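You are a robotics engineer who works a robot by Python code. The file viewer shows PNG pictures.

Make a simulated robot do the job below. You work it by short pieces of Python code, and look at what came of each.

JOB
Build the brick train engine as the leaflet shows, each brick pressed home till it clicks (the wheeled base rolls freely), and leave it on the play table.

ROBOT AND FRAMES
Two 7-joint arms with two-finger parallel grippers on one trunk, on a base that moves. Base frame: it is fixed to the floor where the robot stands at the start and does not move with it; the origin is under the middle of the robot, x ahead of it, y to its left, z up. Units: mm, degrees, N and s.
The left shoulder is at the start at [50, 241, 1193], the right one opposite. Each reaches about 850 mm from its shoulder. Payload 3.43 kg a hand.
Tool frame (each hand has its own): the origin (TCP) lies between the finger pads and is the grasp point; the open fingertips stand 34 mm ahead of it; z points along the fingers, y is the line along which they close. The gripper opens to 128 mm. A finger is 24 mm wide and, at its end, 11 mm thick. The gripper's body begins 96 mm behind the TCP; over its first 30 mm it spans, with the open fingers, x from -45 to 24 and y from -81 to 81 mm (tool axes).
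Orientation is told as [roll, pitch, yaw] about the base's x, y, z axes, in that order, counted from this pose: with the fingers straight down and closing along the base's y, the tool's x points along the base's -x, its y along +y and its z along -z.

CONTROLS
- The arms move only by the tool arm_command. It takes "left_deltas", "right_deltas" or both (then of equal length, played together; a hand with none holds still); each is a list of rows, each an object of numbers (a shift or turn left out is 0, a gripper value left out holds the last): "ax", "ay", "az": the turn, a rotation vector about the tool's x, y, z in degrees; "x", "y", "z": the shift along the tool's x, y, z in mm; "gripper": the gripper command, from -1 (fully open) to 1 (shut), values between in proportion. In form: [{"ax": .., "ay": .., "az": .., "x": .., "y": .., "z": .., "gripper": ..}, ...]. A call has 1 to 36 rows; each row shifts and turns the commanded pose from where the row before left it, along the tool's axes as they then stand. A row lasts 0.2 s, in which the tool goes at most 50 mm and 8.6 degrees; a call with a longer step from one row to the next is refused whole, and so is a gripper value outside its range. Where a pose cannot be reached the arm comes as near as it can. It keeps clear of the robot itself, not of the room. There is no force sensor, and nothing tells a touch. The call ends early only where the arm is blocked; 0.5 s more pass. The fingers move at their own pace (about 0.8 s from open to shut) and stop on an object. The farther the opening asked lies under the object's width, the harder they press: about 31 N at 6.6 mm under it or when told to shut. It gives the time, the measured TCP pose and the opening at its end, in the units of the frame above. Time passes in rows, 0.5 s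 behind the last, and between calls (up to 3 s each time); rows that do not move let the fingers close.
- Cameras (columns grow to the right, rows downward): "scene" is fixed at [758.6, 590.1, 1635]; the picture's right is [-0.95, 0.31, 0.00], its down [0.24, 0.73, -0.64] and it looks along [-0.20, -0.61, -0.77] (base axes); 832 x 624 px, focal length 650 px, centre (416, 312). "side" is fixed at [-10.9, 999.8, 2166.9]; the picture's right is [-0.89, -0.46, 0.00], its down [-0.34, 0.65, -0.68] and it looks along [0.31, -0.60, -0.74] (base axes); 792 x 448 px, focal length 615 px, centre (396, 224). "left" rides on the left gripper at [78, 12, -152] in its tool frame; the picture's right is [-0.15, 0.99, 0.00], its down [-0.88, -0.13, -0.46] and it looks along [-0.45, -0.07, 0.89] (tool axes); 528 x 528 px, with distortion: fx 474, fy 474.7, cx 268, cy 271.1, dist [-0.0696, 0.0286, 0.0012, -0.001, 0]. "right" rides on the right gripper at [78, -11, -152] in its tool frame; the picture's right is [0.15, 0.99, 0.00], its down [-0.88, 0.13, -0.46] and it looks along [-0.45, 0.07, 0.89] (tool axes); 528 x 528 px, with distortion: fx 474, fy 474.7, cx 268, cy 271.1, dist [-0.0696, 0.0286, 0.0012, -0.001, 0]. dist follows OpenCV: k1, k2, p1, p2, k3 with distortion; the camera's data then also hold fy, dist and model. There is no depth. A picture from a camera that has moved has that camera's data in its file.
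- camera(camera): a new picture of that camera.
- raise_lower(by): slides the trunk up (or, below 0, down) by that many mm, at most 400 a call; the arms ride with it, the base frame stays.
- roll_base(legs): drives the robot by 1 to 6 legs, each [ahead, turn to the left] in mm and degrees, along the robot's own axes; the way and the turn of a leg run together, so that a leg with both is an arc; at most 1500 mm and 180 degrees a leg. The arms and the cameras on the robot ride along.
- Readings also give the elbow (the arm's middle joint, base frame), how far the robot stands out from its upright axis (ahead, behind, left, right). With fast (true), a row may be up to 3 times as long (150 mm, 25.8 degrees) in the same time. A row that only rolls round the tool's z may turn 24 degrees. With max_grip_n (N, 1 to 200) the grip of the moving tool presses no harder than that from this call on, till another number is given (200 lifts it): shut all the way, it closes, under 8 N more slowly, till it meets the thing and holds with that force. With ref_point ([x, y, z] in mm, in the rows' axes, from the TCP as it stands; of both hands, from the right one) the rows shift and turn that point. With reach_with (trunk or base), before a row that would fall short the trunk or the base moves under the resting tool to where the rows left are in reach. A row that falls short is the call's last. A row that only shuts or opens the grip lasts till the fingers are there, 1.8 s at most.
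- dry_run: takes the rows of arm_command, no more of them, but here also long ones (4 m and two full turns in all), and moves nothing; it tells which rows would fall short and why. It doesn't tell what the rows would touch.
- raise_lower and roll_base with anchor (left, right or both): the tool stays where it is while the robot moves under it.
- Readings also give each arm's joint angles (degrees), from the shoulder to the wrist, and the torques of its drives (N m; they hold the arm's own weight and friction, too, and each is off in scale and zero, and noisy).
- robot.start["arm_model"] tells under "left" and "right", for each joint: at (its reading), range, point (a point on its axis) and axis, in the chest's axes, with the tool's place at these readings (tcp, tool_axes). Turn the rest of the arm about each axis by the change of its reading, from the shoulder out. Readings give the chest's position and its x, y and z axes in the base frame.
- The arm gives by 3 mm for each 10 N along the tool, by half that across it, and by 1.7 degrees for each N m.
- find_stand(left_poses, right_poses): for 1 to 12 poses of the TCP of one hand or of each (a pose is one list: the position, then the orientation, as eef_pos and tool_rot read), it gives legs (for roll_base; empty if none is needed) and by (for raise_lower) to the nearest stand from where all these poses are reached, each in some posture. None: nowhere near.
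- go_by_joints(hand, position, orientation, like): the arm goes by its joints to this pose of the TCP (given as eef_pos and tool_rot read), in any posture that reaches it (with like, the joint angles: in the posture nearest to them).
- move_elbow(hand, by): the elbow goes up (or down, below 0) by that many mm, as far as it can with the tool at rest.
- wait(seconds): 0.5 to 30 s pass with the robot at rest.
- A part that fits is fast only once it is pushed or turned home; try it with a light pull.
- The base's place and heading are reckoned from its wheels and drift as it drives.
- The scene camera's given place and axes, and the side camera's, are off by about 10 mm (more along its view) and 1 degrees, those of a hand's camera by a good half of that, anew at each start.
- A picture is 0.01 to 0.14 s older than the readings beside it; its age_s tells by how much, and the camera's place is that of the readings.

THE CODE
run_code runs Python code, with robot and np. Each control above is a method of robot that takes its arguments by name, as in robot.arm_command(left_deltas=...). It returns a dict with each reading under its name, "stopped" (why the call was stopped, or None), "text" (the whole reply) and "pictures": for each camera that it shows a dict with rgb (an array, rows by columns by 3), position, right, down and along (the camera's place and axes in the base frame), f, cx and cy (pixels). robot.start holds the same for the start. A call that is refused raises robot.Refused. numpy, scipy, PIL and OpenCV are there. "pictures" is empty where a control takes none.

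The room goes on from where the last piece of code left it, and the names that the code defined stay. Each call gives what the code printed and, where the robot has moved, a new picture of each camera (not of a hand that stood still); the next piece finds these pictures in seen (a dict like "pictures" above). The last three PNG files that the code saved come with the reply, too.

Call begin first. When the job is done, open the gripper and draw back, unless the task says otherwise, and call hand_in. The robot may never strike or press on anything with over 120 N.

Request:
begin()

```text
The code runs in /workdir/runs/start0.
time: 0.0
left_eef_pos: [505.2, 82.5, 1031.5]
left_tool_rot: [-0.1, 0.1, 0.0]
left_width: 128.0
left_joint angles: [85.7, 18.7, -69.8, 81.6, 83.0, -107.9, 61.2]
left_joint torques: [14.02, -0.12, 4.13, 1.24, 0.14, 0.08, -0.2]
left_elbow: [348.9, 321.8, 1177.0]
right_eef_pos: [380.8, -338.0, 1021.4]
right_tool_rot: [0.0, 0.0, 0.0]
right_width: 127.9
right_joint angles: [-17.5, 146.0, 1.9, 117.8, 136.2, -51.7, 21.3]
right_joint torques: [8.09, 4.78, 3.78, -3.69, 0.04, -0.2, -0.16]
right_elbow: [145.2, -414.5, 1431.6]
trunk travel left (down, up): [-364.0, 37.0]
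robot x, y, heading: [-1.7, -0.1, -0.1]
stands out: [551.0, 280.0, 393.0, 482.0]
chest position: [0.1, -0.4, 1193.8]
chest axes: [[1.0, 0.0, 0.0], [0.0, 1.0, 0.0], [0.0, 0.0, 1.0]]
at 0 s; pictures: scene, right, left, side
```

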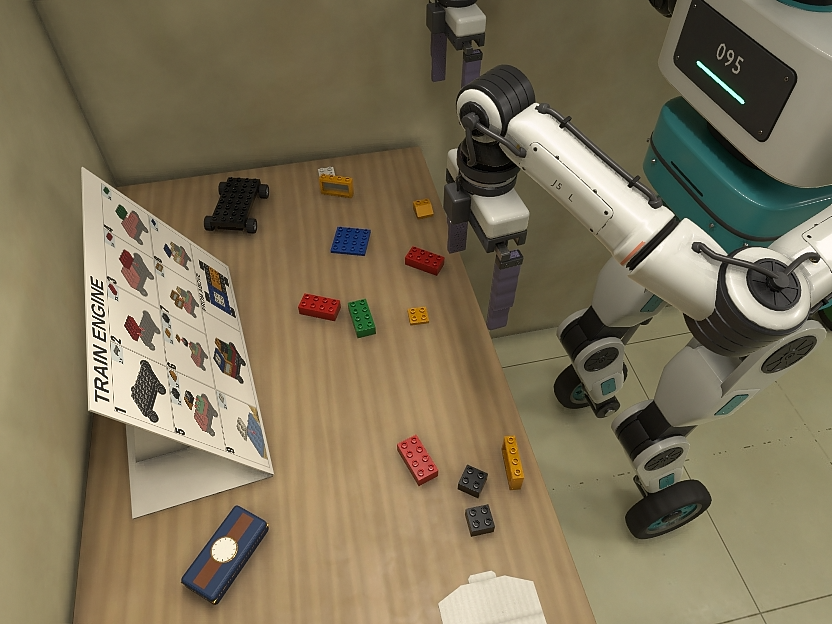

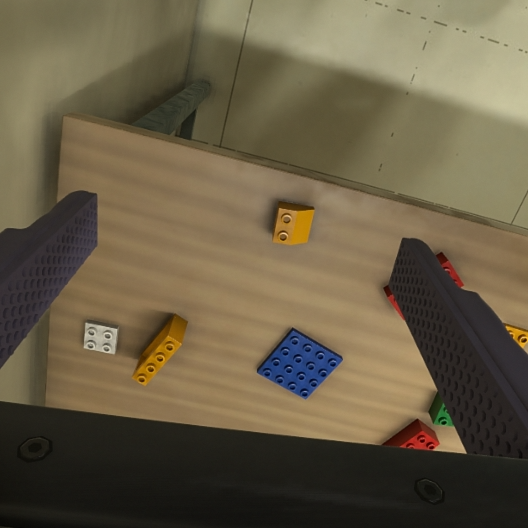

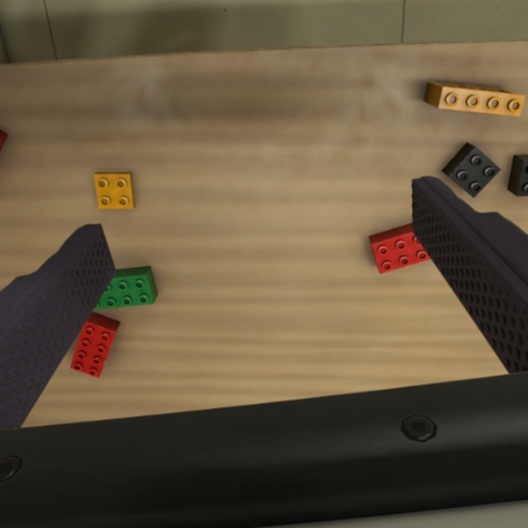

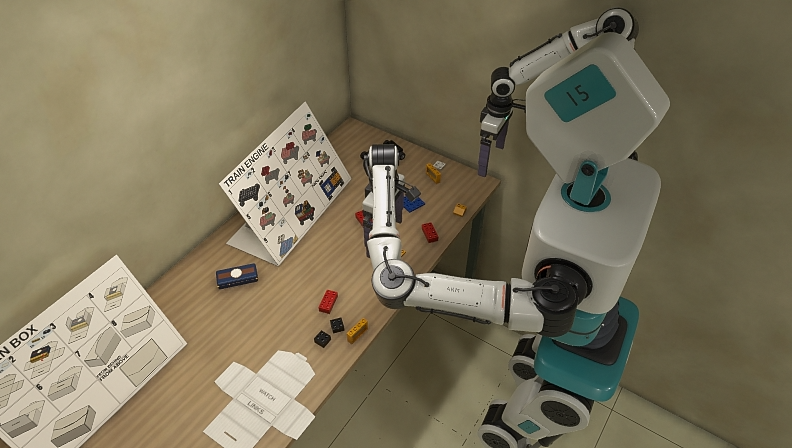

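```python
import numpy as np, cv2, json
from PIL import Image
S=robot.start
print(S.keys())
for k,v in S.items():
    if k not in('pictures','text'): print(k,v)
for k,p in S['pictures'].items():
    print(k,{a:(b if a!='rgb' else b.shape) for a,b in p.items()})
im=S['pictures']['scene']['rgb']
Image.fromarray(im[150:490,60:290]).resize((920,1360),Image.LANCZOS).save('a.png')
```

```text
dict_keys(['stopped', 'text', 'time', 'left_eef_pos', 'left_tool_rot', 'left_width', 'left_joint angles', 'left_joint torques', 'left_elbow', 'right_eef_pos', 'right_tool_rot', 'right_width', 'right_joint angles', 'right_joint torques', 'right_elbow', 'trunk travel left (down, up)', 'robot x, y, heading', 'stands out', 'chest position', 'chest axes', 'pictures', 'arm_model'])
stopped None
time 0.0
left_eef_pos [505.2, 82.5, 1031.5]
left_tool_rot [-0.1, 0.1, 0.0]
left_width 128.0
left_joint angles [85.7, 18.7, -69.8, 81.6, 83.0, -107.9, 61.2]
left_joint torques [14.02, -0.12, 4.13, 1.24, 0.14, 0.08, -0.2]
left_elbow [348.9, 321.8, 1177.0]
right_eef_pos [380.8, -338.0, 1021.4]
right_tool_rot [0.0, 0.0, 0.0]
right_width 127.9
right_joint angles [-17.5, 146.0, 1.9, 117.8, 136.2, -51.7, 21.3]
right_joint torques [8.09, 4.78, 3.78, -3.69, 0.04, -0.2, -0.16]
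right_elbow [145.2, -414.5, 1431.6]
trunk travel left (down, up) [-364.0, 37.0]
robot x, y, heading [-1.7, -0.1, -0.1]
stands out [551.0, 280.0, 393.0, 482.0]
chest position [0.1, -0.4, 1193.8]
chest axes [[1.0, 0.0, 0.0], [0.0, 1.0, 0.0], [0.0, 0.0, 1.0]]
arm_model {'left': {'at': [85.68, 18.67, -69.82, 81.64, 82.97, -107.93, 61.19], 'range': [[-66.0, 170.0], [-23.0, 147.0], [-147.0, 147.0], [2.0, 144.0], [-164.0, 164.0], [-115.0, 115.0], [-172.0, 172.0]], 'point': [[50.0, 176.7, 0.0], [50.0, 241.1, 0.0], [137.9, 270.9, -6.6], [349.4, 322.6, -15.7], [411.2, 251.5, 11.5], [505.0, 81.6, 74.2], [504.9, 81.5, 19.2]], 'axis': [[0.0, -1.0, 0.0], [0.0753, 0.0, 0.9972], [-0.9447, -0.3201, 0.0713], [0.0394, -0.3268, -0.9443], [-0.4595, 0.8332, -0.3075], [-0.8758, -0.4826, 0.0009], [0.0009, 0.0001, 1.0]], 'slides': [False, False, False, False, False, False, False], 'tcp': [504.7, 81.5, -161.8], 'tool_axes': [[-1.0, -0.0008, 0.0009], [-0.0008, 1.0, -0.0001], [-0.0009, -0.0001, -1.0]]}, 'right': {'at': [-17.48, 145.98, 1.85, 117.82, 136.24, -51.74, 21.26], 'range': [[-66.0, 170.0], [-23.0, 147.0], [-147.0, 147.0], [2.0, 144.0], [-164.0, 164.0], [-115.0, 115.0], [-172.0, 172.0]], 'point': [[50.0, -176.8, 0.0], [50.0, -241.2, 0.0], [73.2, -293.2, 73.5], [146.4, -414.1, 239.4], [230.0, -396.4, 191.3], [379.2, -338.3, 65.0], [379.2, -338.3, 10.0]], 'axis': [[0.0, -1.0, 0.0], [-0.9538, 0.0, 0.3004], [0.249, -0.5595, 0.7905], [0.1371, 0.8284, 0.5431], [0.7318, 0.2848, -0.6192], [0.3627, -0.9319, 0.0], [0.0, 0.0, -1.0]], 'slides': [False, False, False, False, False, False, False], 'tcp': [379.3, -338.3, -171.0], 'tool_axes': [[-1.0, -0.0001, 0.0], [-0.0001, 1.0, 0.0], [0.0, 0.0, -1.0]]}}
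scene {'position': array([ 758.6,  590.1, 1635. ]), 'right': array([-0.9502,  0.3118,  0.    ]), 'down': array([ 0.2396,  0.7302, -0.6398]), 'along': array([-0.1995, -0.6079, -0.7685]), 'f': 650.4, 'cx': 416.0, 'cy': 312.0, 'age_s': 0.094, 'rgb': (624, 832, 3)}
right {'position': array([ 301.2, -350.8, 1173.2]), 'right': array([-1.464e-01,  9.892e-01,  2.000e-04]), 'down': array([0.8806, 0.1303, 0.4557]), 'along': array([ 0.4507,  0.0669, -0.8902]), 'f': 474.0, 'cx': 268.0, 'cy': 271.1, 'fy': 474.7, 'dist': array([-0.0696,  0.0286,  0.0012, -0.001 ,  0.    ]), 'model': 'radial', 'age_s': 0.02, 'rgb': (528, 528, 3)}
left {'position': array([ 426.7,   92.5, 1184.7]), 'right': array([1.466e-01, 9.892e-01, 1.000e-04]), 'down': array([ 0.881 , -0.1305,  0.4547]), 'along': array([ 0.4498, -0.0665, -0.8906]), 'f': 474.0, 'cx': 268.0, 'cy': 271.1, 'fy': 474.7, 'dist': array([-0.0696,  0.0286,  0.0012, -0.001 ,  0.    ]), 'model': 'radial', 'age_s': 0.053, 'rgb': (528, 528, 3)}
side {'position': array([ -10.9,  999.8, 2166.9]), 'right': array([-0.8878, -0.4602,  0.    ]), 'down': array([-0.3383,  0.6527, -0.6779]), 'along': array([ 0.312 , -0.6019, -0.7351]), 'f': 615.4, 'cx': 396.0, 'cy': 224.0, 'age_s': 0.078, 'rgb': (448, 792, 3)}
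at 0 s; pictures: a.png
```

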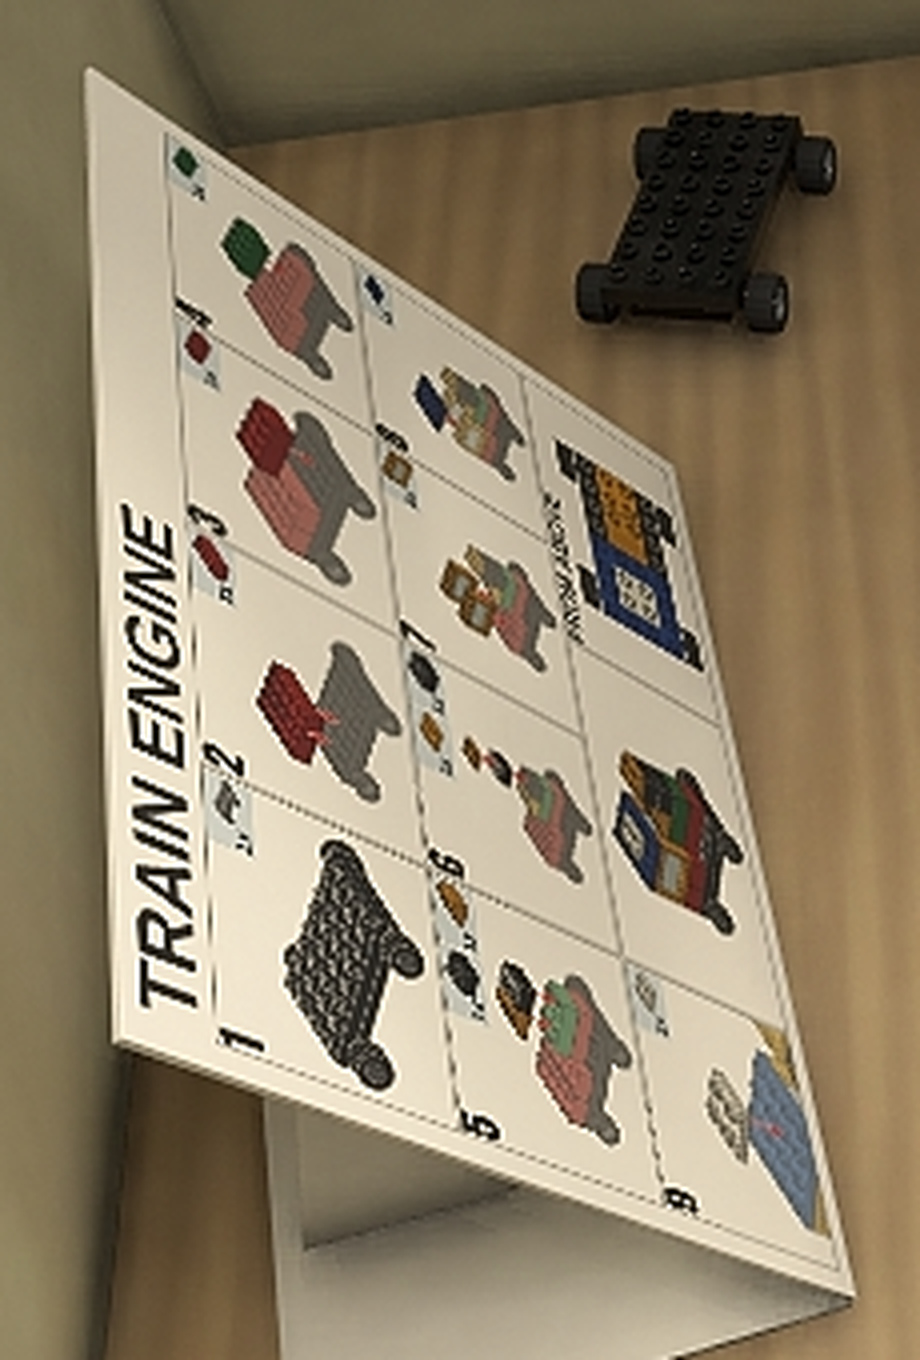

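```python
from scipy.spatial.transform import Rotation as Rot
R0=np.diag([-1.,1,-1])
def rpy2R(r): return Rot.from_euler('xyz',r,degrees=True).as_matrix()@R0
def R2rpy(R): return Rot.from_matrix(R@R0.T).as_euler('xyz',degrees=True)
def Kd(p):
    K=np.array([[p['f'],0,p['cx']],[0,p.get('fy',p['f']),p['cy']],[0,0,1.]])
    return K,np.array(p.get('dist',np.zeros(5)),float)
def camR(p): return np.array([p['right'],p['down'],p['along']],float).T
def ray(p,uv):
    K,d=Kd(p)
    n=cv2.undistortPoints(np.array(uv,float).reshape(-1,1,2),K,d).reshape(-1,2)
    v=np.c_[n,np.ones(len(n))]@camR(p).T
    v/=np.linalg.norm(v,axis=1)[:,None]
    return v if np.ndim(uv)>1 else v[0]
def onz(p,uv,z):
    v=ray(p,uv); o=np.array(p['position'],float)
    t=(z-o[2])/v[...,2]
    return o+v*np.asarray(t)[...,None]
def proj(p,X):
    K,d=Kd(p); X=np.array(X,float)
    c=(X.reshape(-1,3)-p['position'])@camR(p)
    uv,_=cv2.projectPoints(c,np.zeros(3),np.zeros(3),K,d)
    return uv.reshape(X.shape[:-1]+(2,))
def tri(obs):
    A=np.zeros((3,3));b=np.zeros(3)
    for p,uv in obs:
        v=ray(p,uv);M=np.eye(3)-np.outer(v,v);A+=M;b+=M@np.array(p['position'])
    X=np.linalg.solve(A,b)
    return X,[np.round(proj(p,X)-uv,1) for p,uv in obs]
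np.set_printoptions(precision=2,suppress=True,linewidth=150)
P=S['pictures']
print('yellow plate',tri([(P['scene'],(418,314)),(P['left'],(114,190))]))
print('blue',tri([(P['scene'],(351,240)),(P['right'],(300,363))]))
print('white',tri([(P['scene'],(326,171)),(P['right'],(100,338)),(P['side'],(440,164))]))
print('red',tri([(P['scene'],(418,457)),(P['side'],(328,298))]))
for n,a,b in [('TL',(88,410),(219,185)),('TR',(82,167),(305,101)),('BL',(273,474),(279,265)),('BR',(229,265),(351,178))]:
    print(n,tri([(P['scene'],a),(P['side'],b)]))
```

```text
yellow plate (array([533.8 , -64.45, 790.2 ]), [array([3.7, 3.2]), array([-6. ,  7.1])])
blue (array([ 597.35, -276.83,  790.76]), [array([2. , 1.2]), array([-2.7,  3.2])])
white (array([ 591.44, -476.68,  781.7 ]), [array([5.5, 8.2]), array([ 1.1, -6.1]), array([-1.5, -7.1])])
red (array([619.94, 181.91, 774.1 ]), [array([1.1, 7.3]), array([ 2. , -3.3])])
TL (array([ 986.89,  125.03, 1001.56]), [array([ 2.8, 10.1]), array([ 1.5, -4.1])])
TR (array([ 974.58, -281.33, 1030.66]), [array([7.8, 9.7]), array([-0.7, -5.4])])
BL (array([825.86, 128.5 , 745.04]), [array([0.9, 7.9]), array([ 2.1, -3.3])])
BR (array([ 822.01, -285.11,  767.97]), [array([4.3, 9.1]), array([ 0.8, -5.4])])
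at 0 s; pictures: none, as the robot has not moved
```

```python
last=dict(S)
def upd(r):
    for k,v in r.items():
        if k not in('pictures',): last[k]=v
    return r
def pose(h): return np.array(last[h+'_eef_pos'],float),rpy2R(last[h+'_tool_rot'])
cmd={h:pose(h) for h in('left','right')}
def mkrows(p0,Ra,p1,Rb,step=30,rstep=7,n=None):
    rv=Rot.from_matrix(Ra.T@Rb).as_rotvec(degrees=True)
    if n is None: n=max(1,int(np.ceil(np.linalg.norm(p1-p0)/step)),int(np.ceil(np.linalg.norm(rv)/rstep)))
    rows=[];R=Ra.copy();dR=Rot.from_rotvec(rv/n,degrees=True).as_matrix()
    for i in range(n):
        s=R.T@(p1-p0)/n
        rows.append(dict(x=float(s[0]),y=float(s[1]),z=float(s[2]),ax=float(rv[0]/n),ay=float(rv[1]/n),az=float(rv[2]/n)))
        R=R@dR
    return rows
def rep(h,r=None):
    r=r or last
    print(h,'t',r['time'],'pos',r[h+'_eef_pos'],'rot',r[h+'_tool_rot'],'w',r[h+'_width'],'stop',r['stopped'])
def dry(h,p,rot,frm=None):
    p0,Ra=frm or pose(h)
    R=rpy2R(rot) if np.ndim(rot)==1 else rot
    r=robot.dry_run(**{h+'_deltas':mkrows(p0,Ra,np.array(p,float),R,step=45,rstep=8)})
    print(r['text'])
dry('left',[650,-20,1030],[0,-30,0])
print(rpy2R([0,-30,0]))
```

```text
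every row is in reach
[[-0.87  0.    0.5 ]
 [ 0.    1.    0.  ]
 [-0.5   0.   -0.87]]
at 0 s; pictures: scene, side
```

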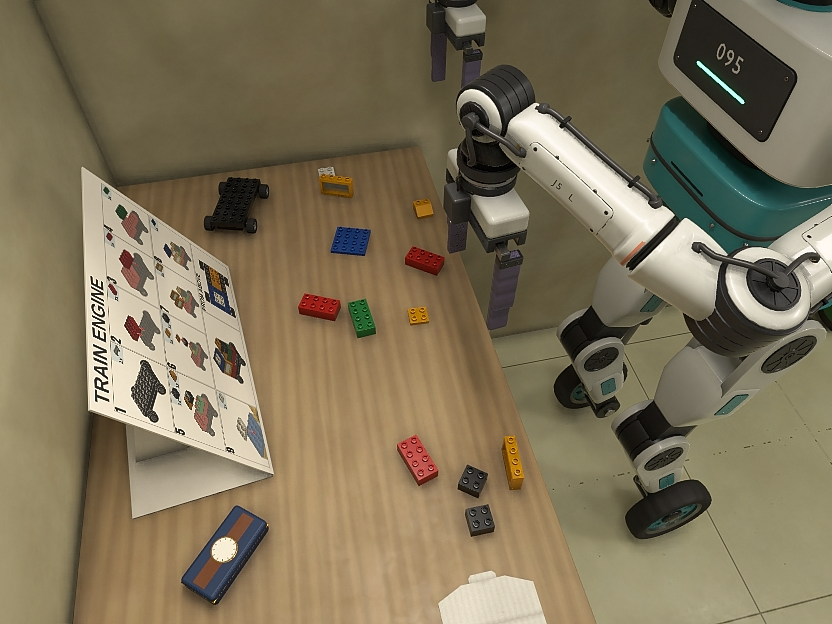

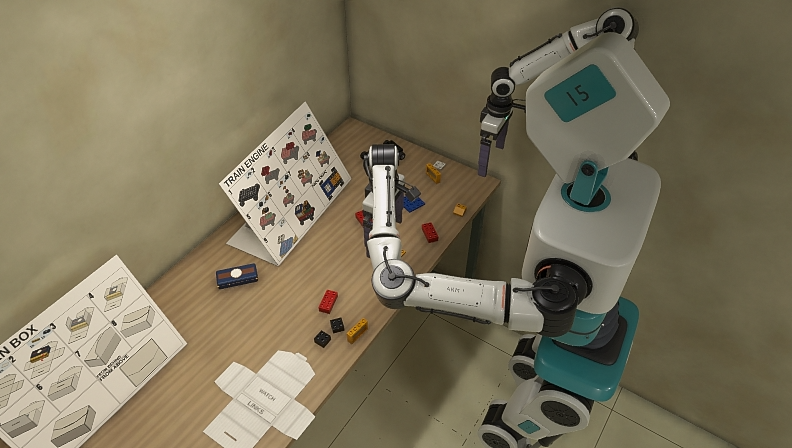

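```python
LOG=[]
def mv(h,p,rot=None,step=30,rstep=7,n=None,grip=None,quiet=False,**kw):
    p0,Ra=pose(h)
    R=Ra if rot is None else (rpy2R(rot) if np.ndim(rot)==1 else np.array(rot))
    p=np.array(p,float)
    rows=mkrows(p0,Ra,p,R,step,rstep,n)
    if grip is not None: rows[0]['gripper']=float(grip)
    while rows:
        r=upd(robot.arm_command(**{h+'_deltas':rows[:36]},**kw)); rows=rows[36:]
        if r['stopped']: break
    if not quiet: rep(h,r)
    return r
def cam(c):
    r=robot.camera(camera=c); upd(r); return r['pictures'][c]
def save(p,name,box=None,s=2,rot180=False):
    im=p['rgb'] if isinstance(p,dict) else p
    if box: im=im[max(0,box[1]):box[3],max(0,box[0]):box[2]]
    if rot180: im=im[::-1,::-1]
    Image.fromarray(np.ascontiguousarray(im)).resize((int(im.shape[1]*s),int(im.shape[0]*s)),Image.BICUBIC).save(name)
r=mv('left',[680,-40,1010],[0,-38,0])
print(r['text']); print(r['pictures'].keys())
L1=cam('left'); save(L1,'a.png',rot180=True)
```

```text
left t 2.1 pos [679.5, -40.5, 1012.4] rot [0.4, -38.0, -0.4] w 128.0 stop None
time: 2.1
left_eef_pos: [679.5, -40.5, 1012.4]
left_tool_rot: [0.4, -38.0, -0.4]
left_width: 128.0
left_joint angles: [86.9, -3.8, -83.2, 54.2, 50.6, -74.1, 60.9]
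left_joint torques: [14.74, -0.37, 3.52, 1.75, -0.58, 0.48, -0.05]
left_elbow: [356.3, 201.7, 1178.5]
right_eef_pos: [380.8, -337.8, 1021.5]
right_tool_rot: [0.0, 0.0, 0.0]
right_width: 127.9
right_joint angles: [-17.5, 146.0, 1.9, 117.8, 136.2, -51.7, 21.3]
right_joint torques: [8.3, 4.38, 3.82, -3.82, 0.08, -0.17, -0.19]
right_elbow: [145.2, -414.5, 1431.6]
left joints allow a turn about the tool's z of: [240.0, -130.0]
trunk travel left (down, up): [-364.0, 37.0]
robot x, y, heading: [-1.7, -0.1, -0.1]
stands out: [711.0, 280.0, 295.0, 482.0]
chest position: [0.1, -0.2, 1193.8]
chest axes: [[1.0, 0.0, 0.0], [0.0, 1.0, -0.0002], [0.0, 0.0002, 1.0]]
dict_keys([])
at 2 s; pictures: scene, left, side, a.png
```

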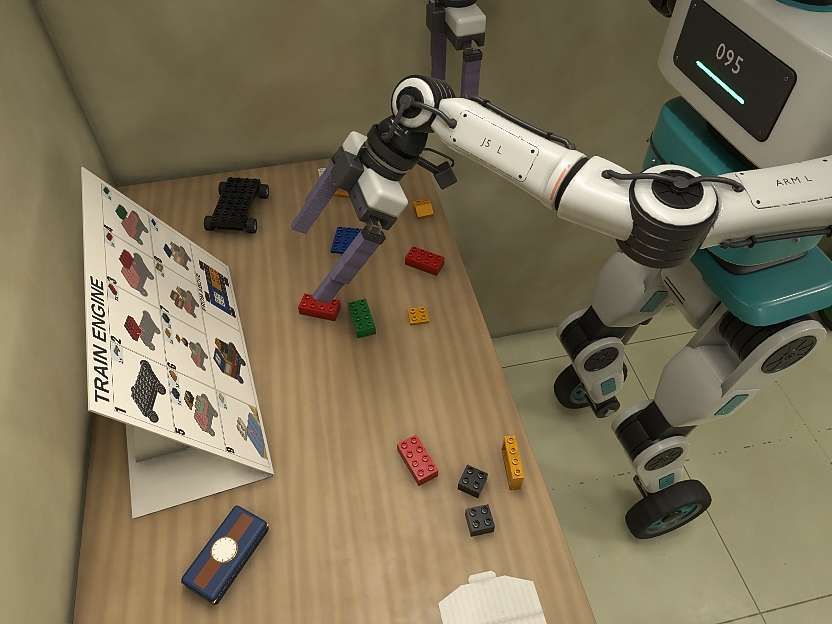

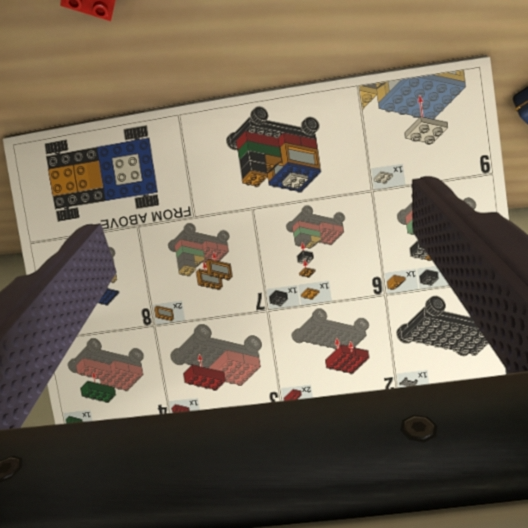

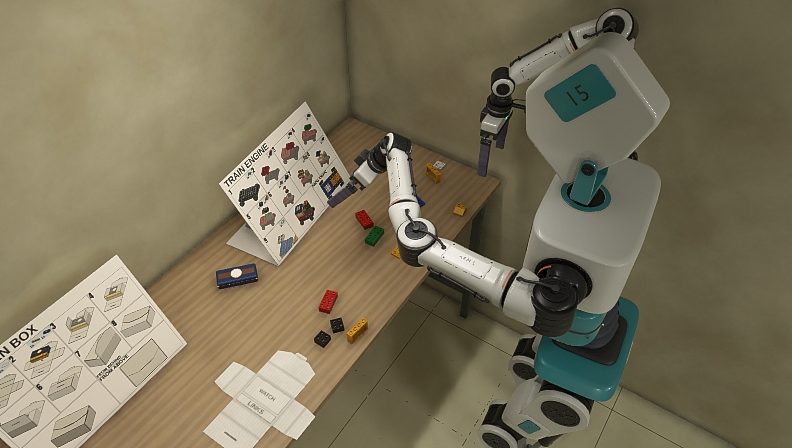

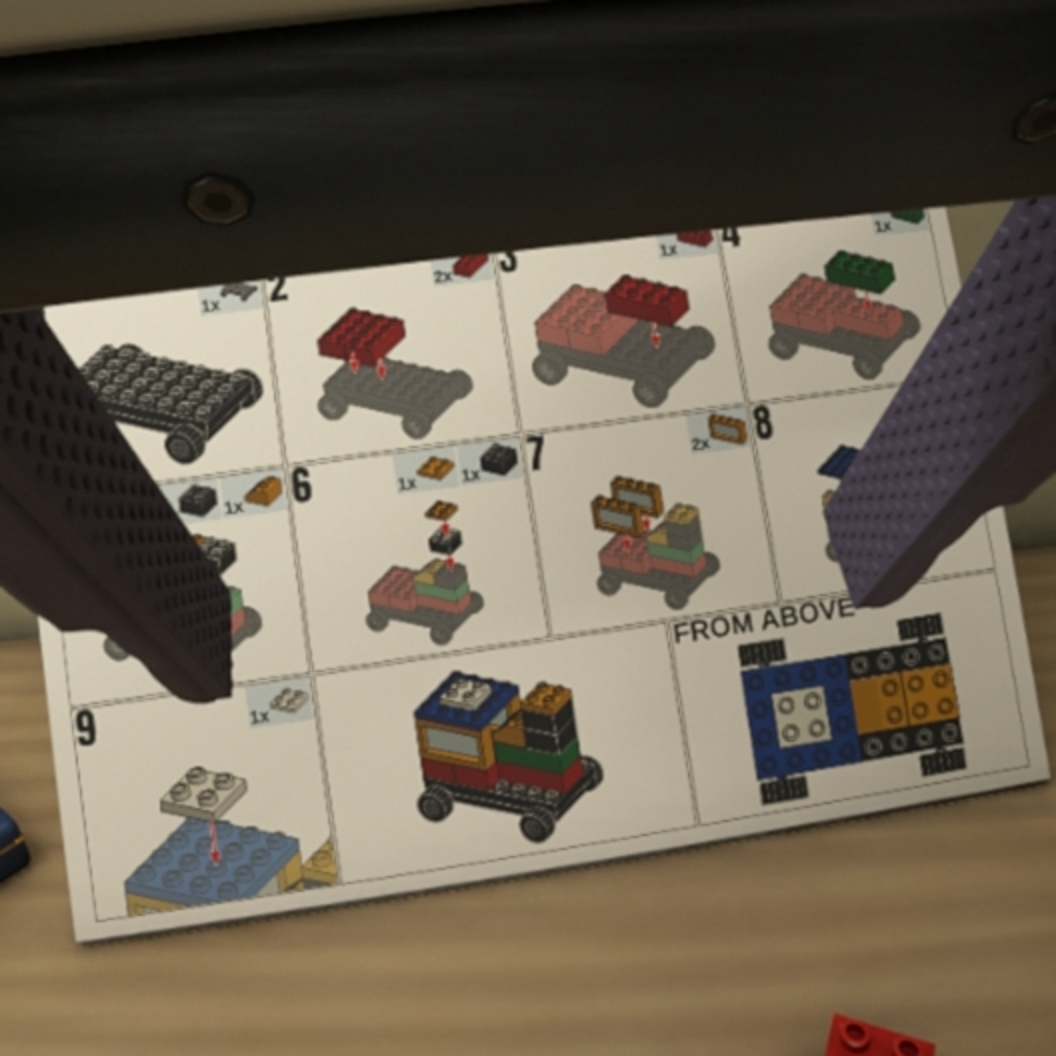

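```python
print('red2', tri([(P['left'],(94,346)),(P['scene'],(319,304))]))
for z in (760,775):
    print(z,'edge',onz(P['scene'],[(420,147),(596,622)],z), onz(P['left'],[(0,63),(527,41)],z), onz(P['right'],[(65,114),(527,229)],z))
    print('leaflet',onz(L1,[(490,57),(3,138)],z))
r=mv('left',[790,50,990],[0,-55,0])
L2=cam('left'); save(L2,'a.png',box=(0,0,528,440),s=2.5,rot180=True)
```

```text
red2 (array([ 689.12, -133.65,  792.99]), [array([-6.4,  5.7]), array([2.7, 4.2])])
760 edge [[ 374.46 -551.99  760.  ]
 [ 474.71  448.61  760.  ]] [[ 413.54 -133.38  760.  ]
 [ 461.08  304.48  760.  ]] [[ 387.19 -512.42  760.  ]
 [ 429.34  -81.42  760.  ]]
leaflet [[ 836.21  161.92  760.  ]
 [ 838.93 -289.08  760.  ]]
775 edge [[ 381.04 -532.41  775.  ]
 [ 479.58  451.04  775.  ]] [[ 414.01 -125.41  775.  ]
 [ 459.87  297.    775.  ]] [[ 384.07 -506.55  775.  ]
 [ 424.68  -91.2   775.  ]]
leaflet [[ 821.74  153.01  775.  ]
 [ 824.33 -277.02  775.  ]]
left t 3.6 pos [792.2, 50.5, 988.9] rot [-0.6, -55.0, 0.7] w 128.0 stop None
at 4 s; pictures: scene, left, side, a.png
```

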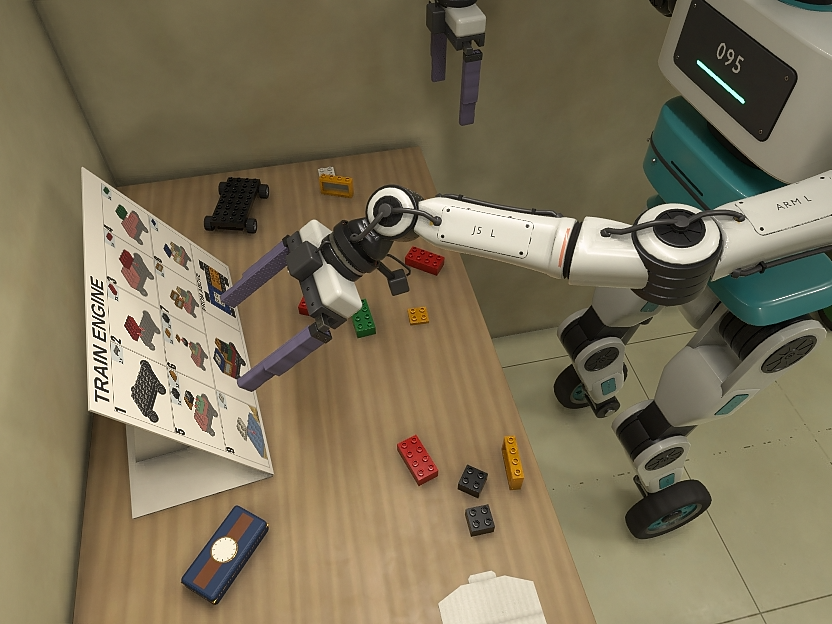

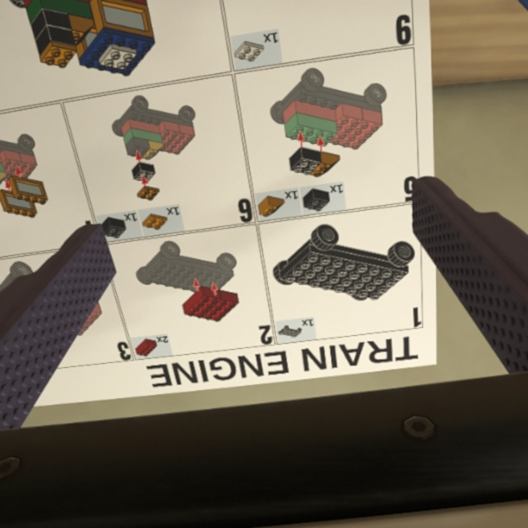

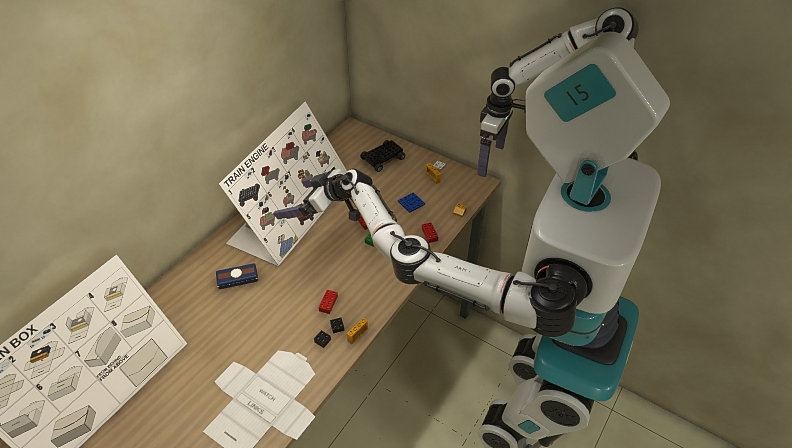

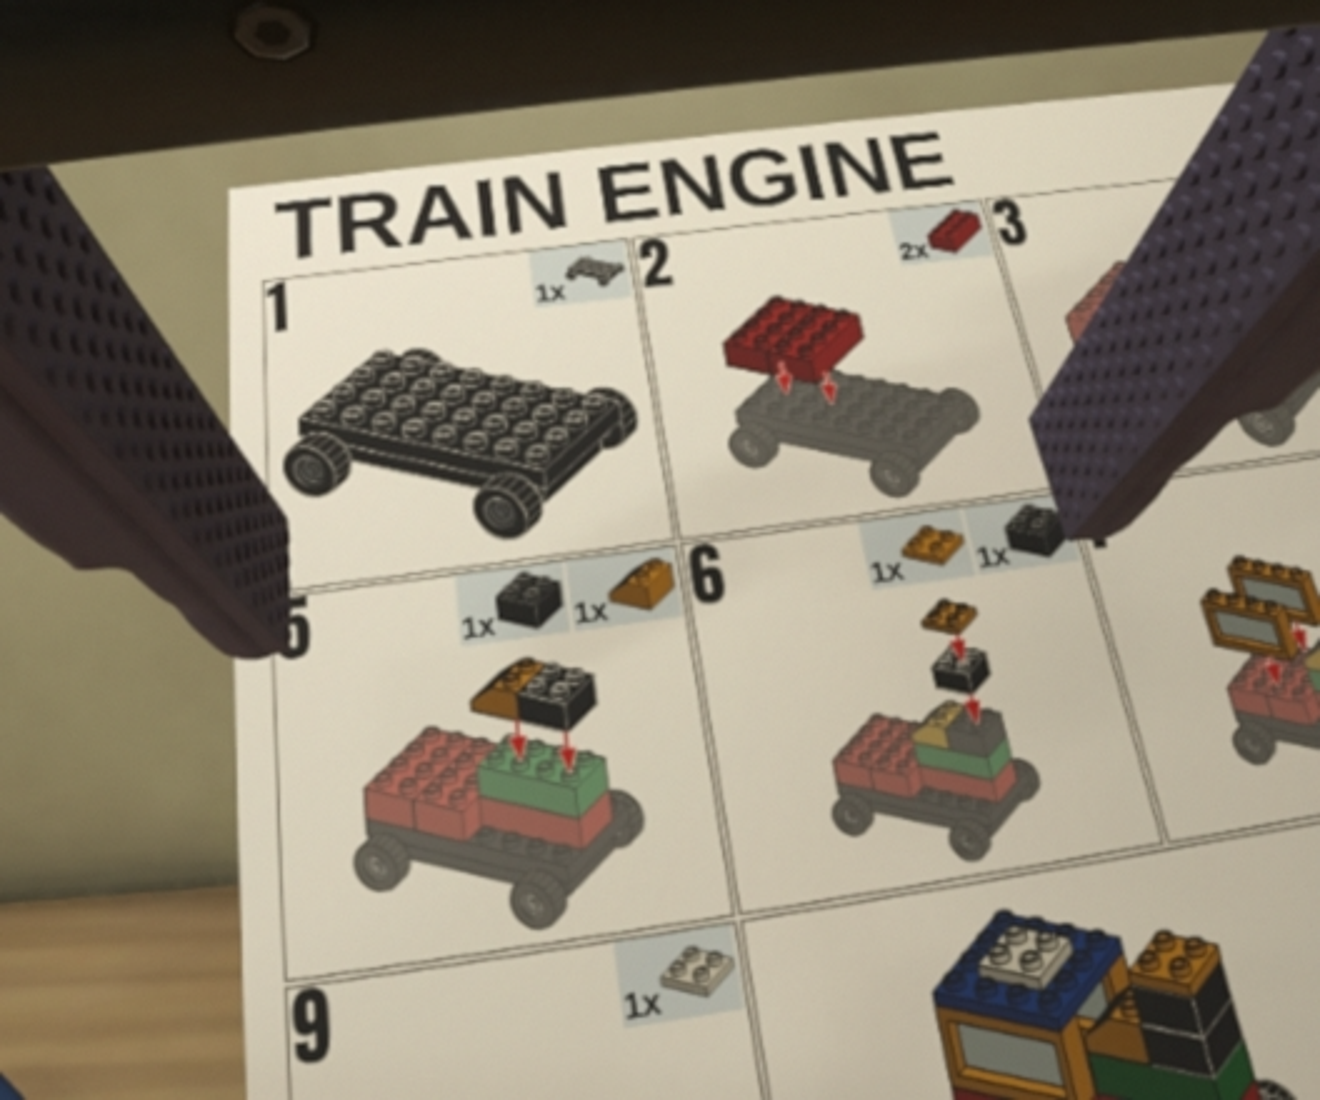

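```python
dry('left',[770,-110,985],[0,-50,-12])
r=mv('left',[760,-110,985],[0,-50,-12])
L3=cam('left'); save(L3,'a.png',box=(40,0,480,400),s=3,rot180=True)
```

```text
left hand would fall short: row 3, 4 (row 3: the arm would meet the robot's body; short by 16.0 mm and 1.0 degrees; no clear posture reaches the last pose from here; it does with the base 100.0 mm ahead and 0.0 to the left; with reach_with the robot looks for a place from which the rows are in reach)
left t 5.0 pos [767.6, -67.0, 981.8] rot [0.2, -51.5, -8.8] w 128.0 stop None
at 5 s; pictures: scene, left, side, a.png
```

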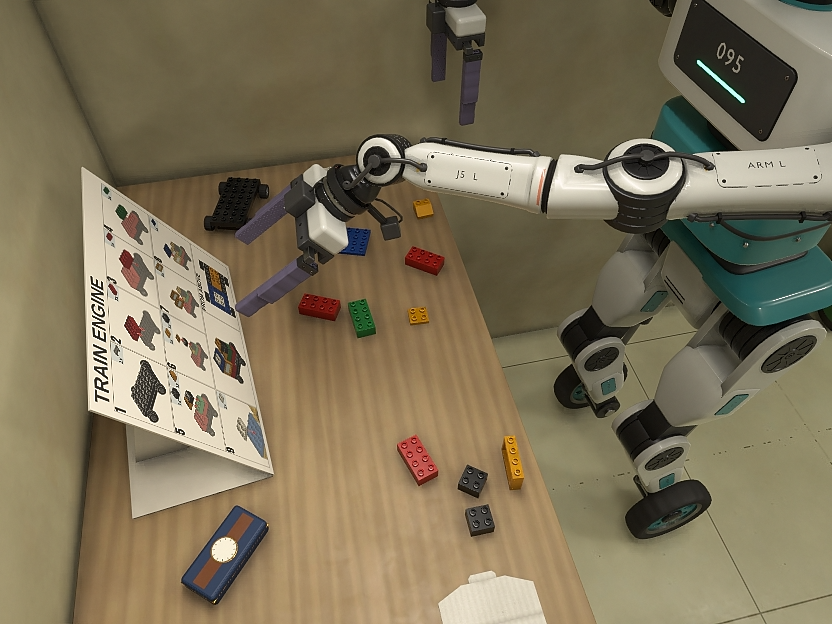

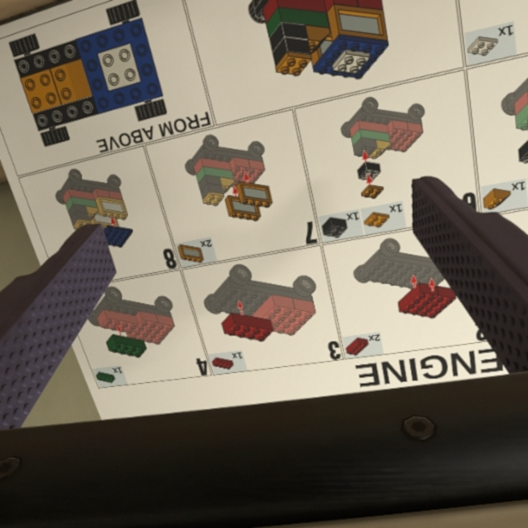

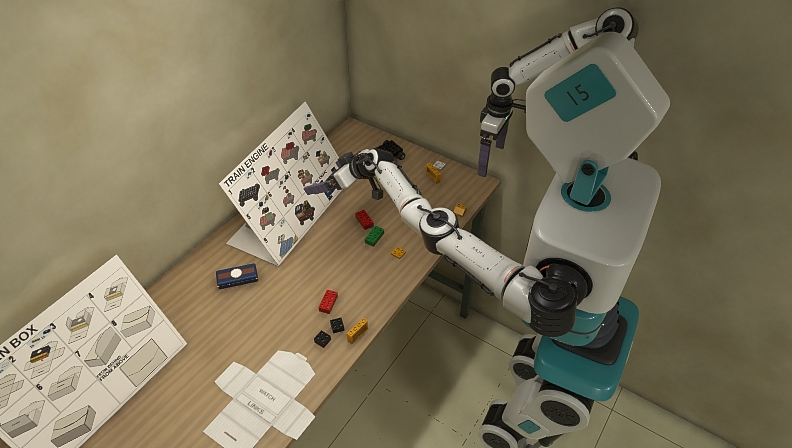

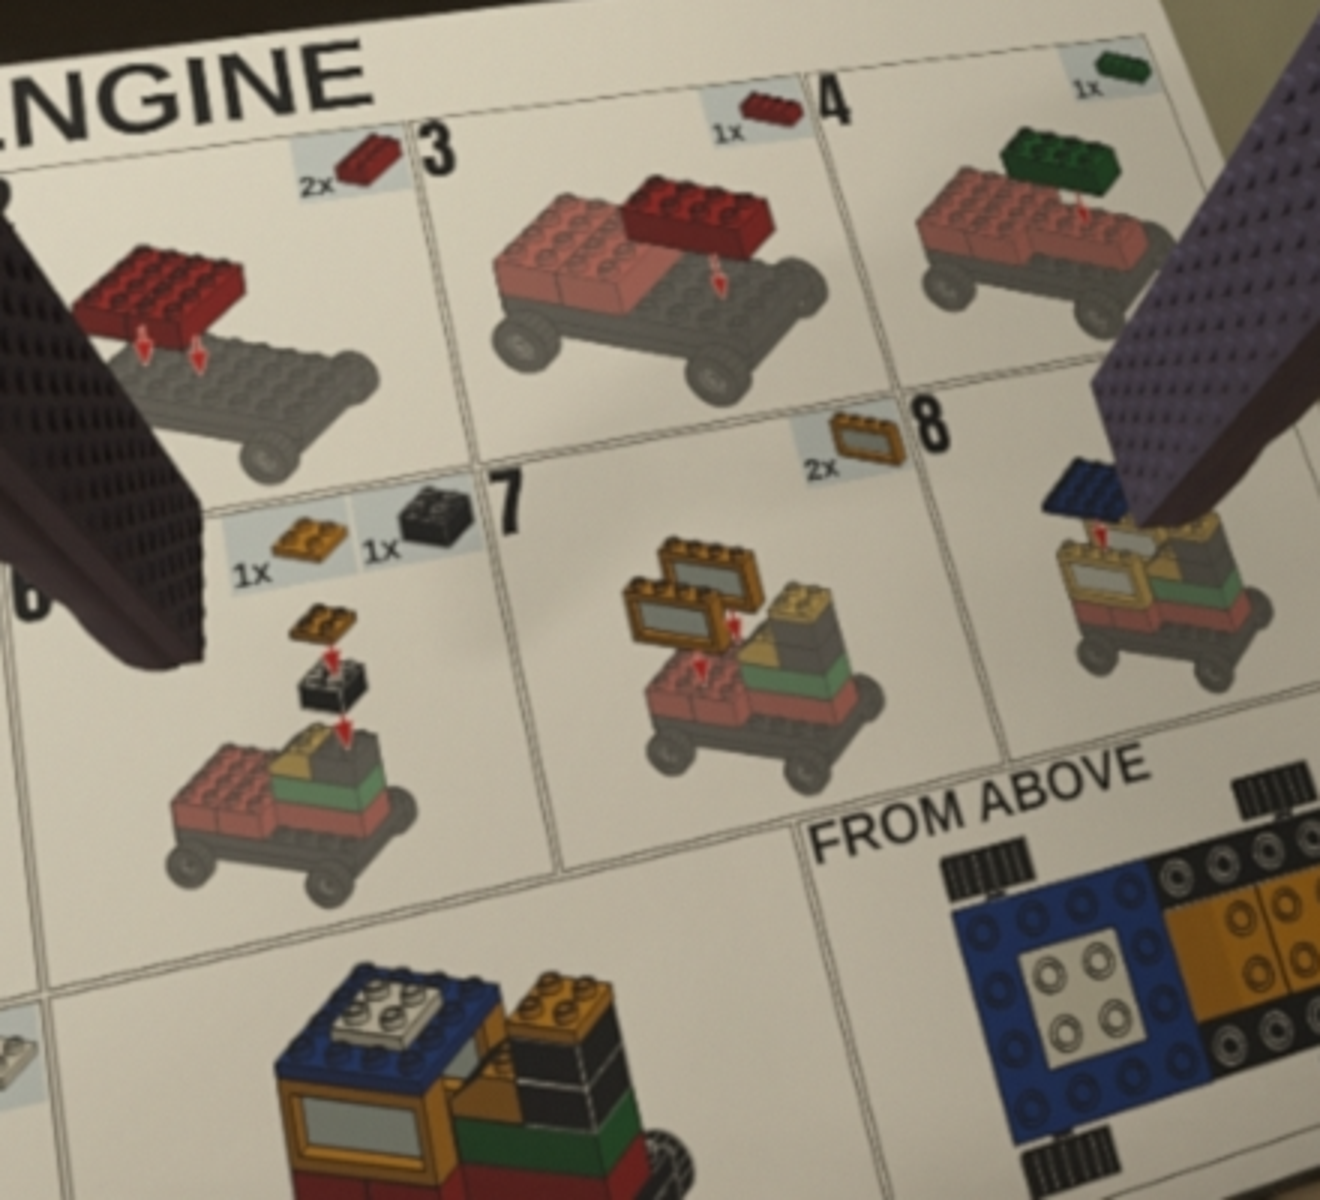

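```python
r=mv('left',[520,200,960],[0,0,0]); print(r['text'])
L4=cam('left')
sc=P['scene']; sd=P['side']
print('wheel L front',tri([(sc,(668,512)),(sd,(505,436))]))
print('wheels',onz(sc,[(580,388),(668,512)],100))
print('hip front',tri([(sc,(712,322)),(sd,(540,372))]))
print('base',tri([(sc,(237,200)),(sd,(382,151))]), onz(sc,(237,200),795))
print(robot.find_stand(right_poses=[[780,-420,820,0,0,0],[450,-300,810,0,0,0]],left_poses=[[520,280,810,0,0,0],[690,-130,810,0,0,0]])['text'])
```

```text
left t 8.0 pos [519.9, 199.3, 962.8] rot [-0.3, 0.1, -0.4] w 128.0 stop None
time: 8.0
left_eef_pos: [519.9, 199.3, 962.8]
left_tool_rot: [-0.3, 0.1, -0.4]
left_width: 128.0
left_joint angles: [81.9, 36.6, -76.4, 86.5, 83.2, -98.1, 48.3]
left_joint torques: [13.59, -0.22, 4.47, 0.92, 0.27, -0.04, -0.25]
left_elbow: [306.6, 409.2, 1159.4]
right_eef_pos: [380.7, -338.1, 1021.3]
right_tool_rot: [0.0, 0.0, 0.0]
right_width: 127.9
right_joint angles: [-17.2, 145.9, 1.9, 117.7, 136.4, -52.1, 21.1]
right_joint torques: [8.15, 5.41, 3.79, -3.64, 0.0, -0.12, -0.13]
right_elbow: [145.5, -415.9, 1431.8]
left joints allow a turn about the tool's z of: [220.0, -120.0]
trunk travel left (down, up): [-364.0, 37.0]
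robot x, y, heading: [-1.7, -0.1, -0.1]
stands out: [568.0, 280.0, 479.0, 483.0]
chest position: [-0.2, 0.6, 1191.0]
chest axes: [[1.0, 0.0, 0.0], [0.0, 1.0, 0.0001], [0.0, -0.0001, 1.0]]
wheel L front (array([ 75.67, 192.47, 350.99]), [array([ -1.8, -24.8]), array([-10.9,  12.7])])
wheels [[  10.27 -218.04  100.  ]
 [ -26.97  172.57  100.  ]]
hip front (array([ 25.72,  78.75, 714.05]), [array([ 3.8, 12.5]), array([ 3.4, -8.1])])
base (array([ 780.01, -423.78,  797.94]), [array([4.7, 8.6]), array([ 0.3, -5.4])]) [ 785.08 -455.49  795.  ]
legs: [[0.0, -33.7], [270.4, 0.0], [0.0, 33.7]]
by: 0.0
at 8 s; pictures: scene, left, side
```

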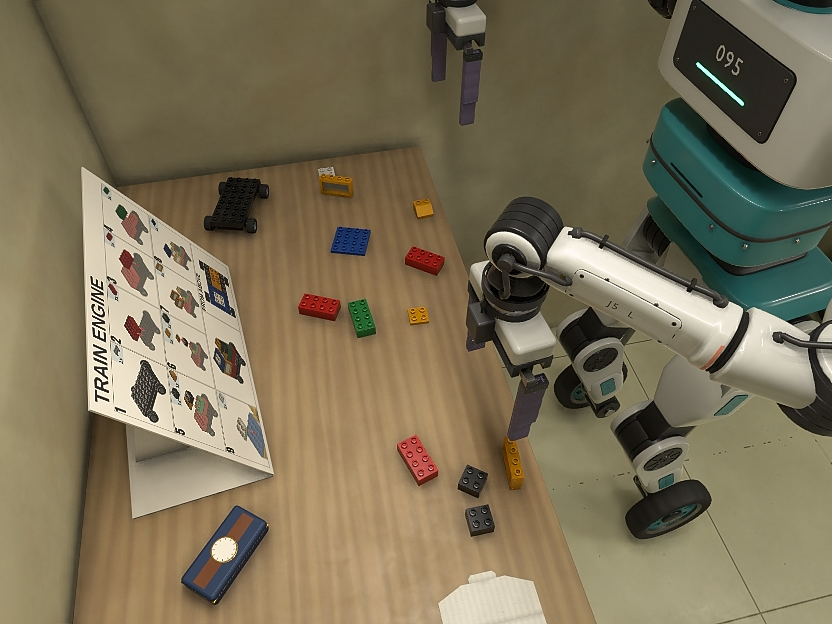

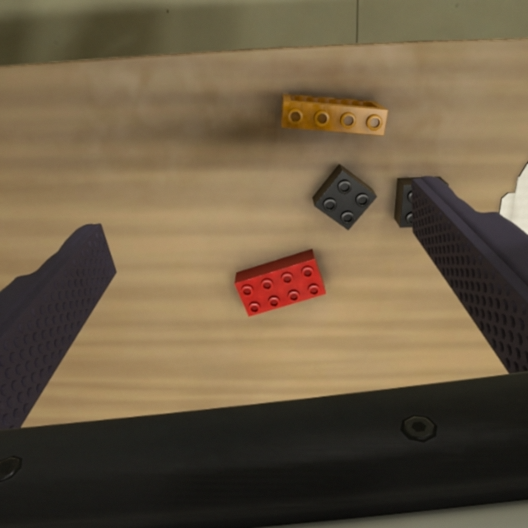

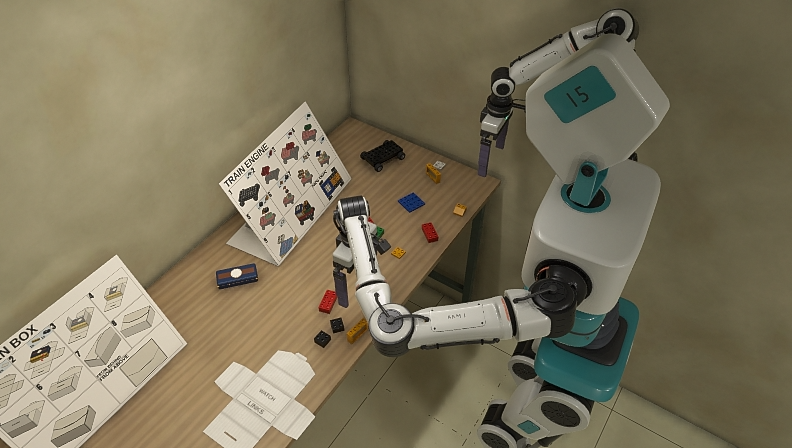

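```python
print('wall-floor scene',onz(sc,[(492,337),(555,328)],0))
print('wall-floor side',onz(sd,[(478,297),(520,318),(640,375),(790,440)],0))
print('wall-floor right',onz(P['right'],[(197,0),(187,75)],0))
print('table end',onz(sc,[(420,147),(122,187)],770),onz(sd,[(500,179),(353,117)],770),onz(P['right'],[(65,114),(46,400)],770))
save(seen['side'],'a.png',box=(400,100,792,448),s=3)
```

```text
wall-floor scene [[ 137.41 -530.14    0.  ]
 [ -68.4  -500.89    0.  ]]
wall-floor side [[ 397.16 -556.72    0.  ]
 [ 199.52 -537.38    0.  ]
 [-306.6  -500.7     0.  ]
 [-846.32 -486.56    0.  ]]
wall-floor right [[ 258.7  -513.63    0.  ]
 [ 417.26 -523.22    0.  ]]
table end [[ 378.85 -538.94  770.  ]
 [1005.11 -601.37  770.  ]] [[ 369.54 -482.42  770.  ]
 [ 968.72 -546.46  770.  ]] [[ 385.11 -508.51  770.  ]
 [ 703.7  -544.9   770.  ]]
at 8 s; pictures: a.png
```

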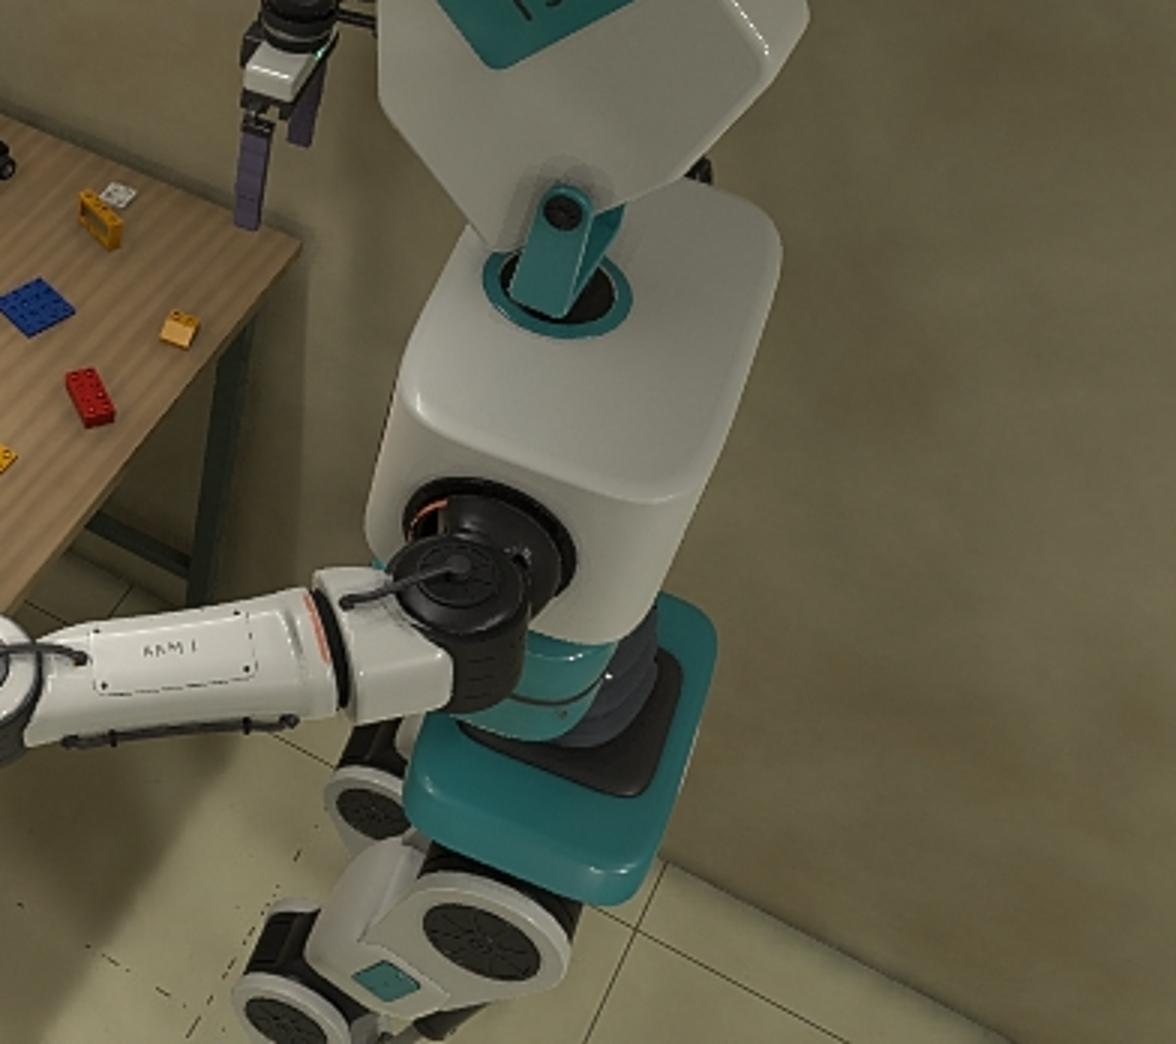

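```python
r=mv('left',[430,200,1000],[0,0,0])
r=upd(robot.roll_base(legs=[[0,14],[200,0],[0,-14]])); print(r['text'])
```

```text
left t 9.2 pos [429.8, 201.2, 999.2] rot [0.3, 0.0, 0.2] w 128.0 stop None
time: 12.8
left_eef_pos: [621.8, 252.9, 1000.2]
left_tool_rot: [0.1, 0.1, 0.4]
left_width: 128.0
left_joint angles: [82.8, 46.0, -73.1, 109.6, 89.1, -102.9, 62.9]
left_joint torques: [10.53, 0.55, 4.69, 1.11, 0.16, 0.01, -0.18]
left_elbow: [471.2, 503.3, 1170.0]
right_eef_pos: [573.6, -286.9, 1022.7]
right_tool_rot: [0.0, 0.0, 0.2]
right_width: 127.9
right_joint angles: [-17.6, 145.9, 1.9, 117.8, 136.1, -51.6, 21.4]
right_joint torques: [7.84, 5.26, 3.82, -3.69, 0.04, -0.2, -0.19]
right_elbow: [340.9, -360.4, 1434.7]
trunk travel left (down, up): [-365.0, 36.0]
robot x, y, heading: [196.3, 50.8, 0.1]
stands out: [476.0, 280.0, 518.0, 483.0]
chest position: [193.9, 52.3, 1193.4]
chest axes: [[1.0, 0.004, 0.0], [-0.004, 1.0, 0.0002], [0.0, -0.0002, 1.0]]
at 13 s; pictures: scene, right, left, side
```

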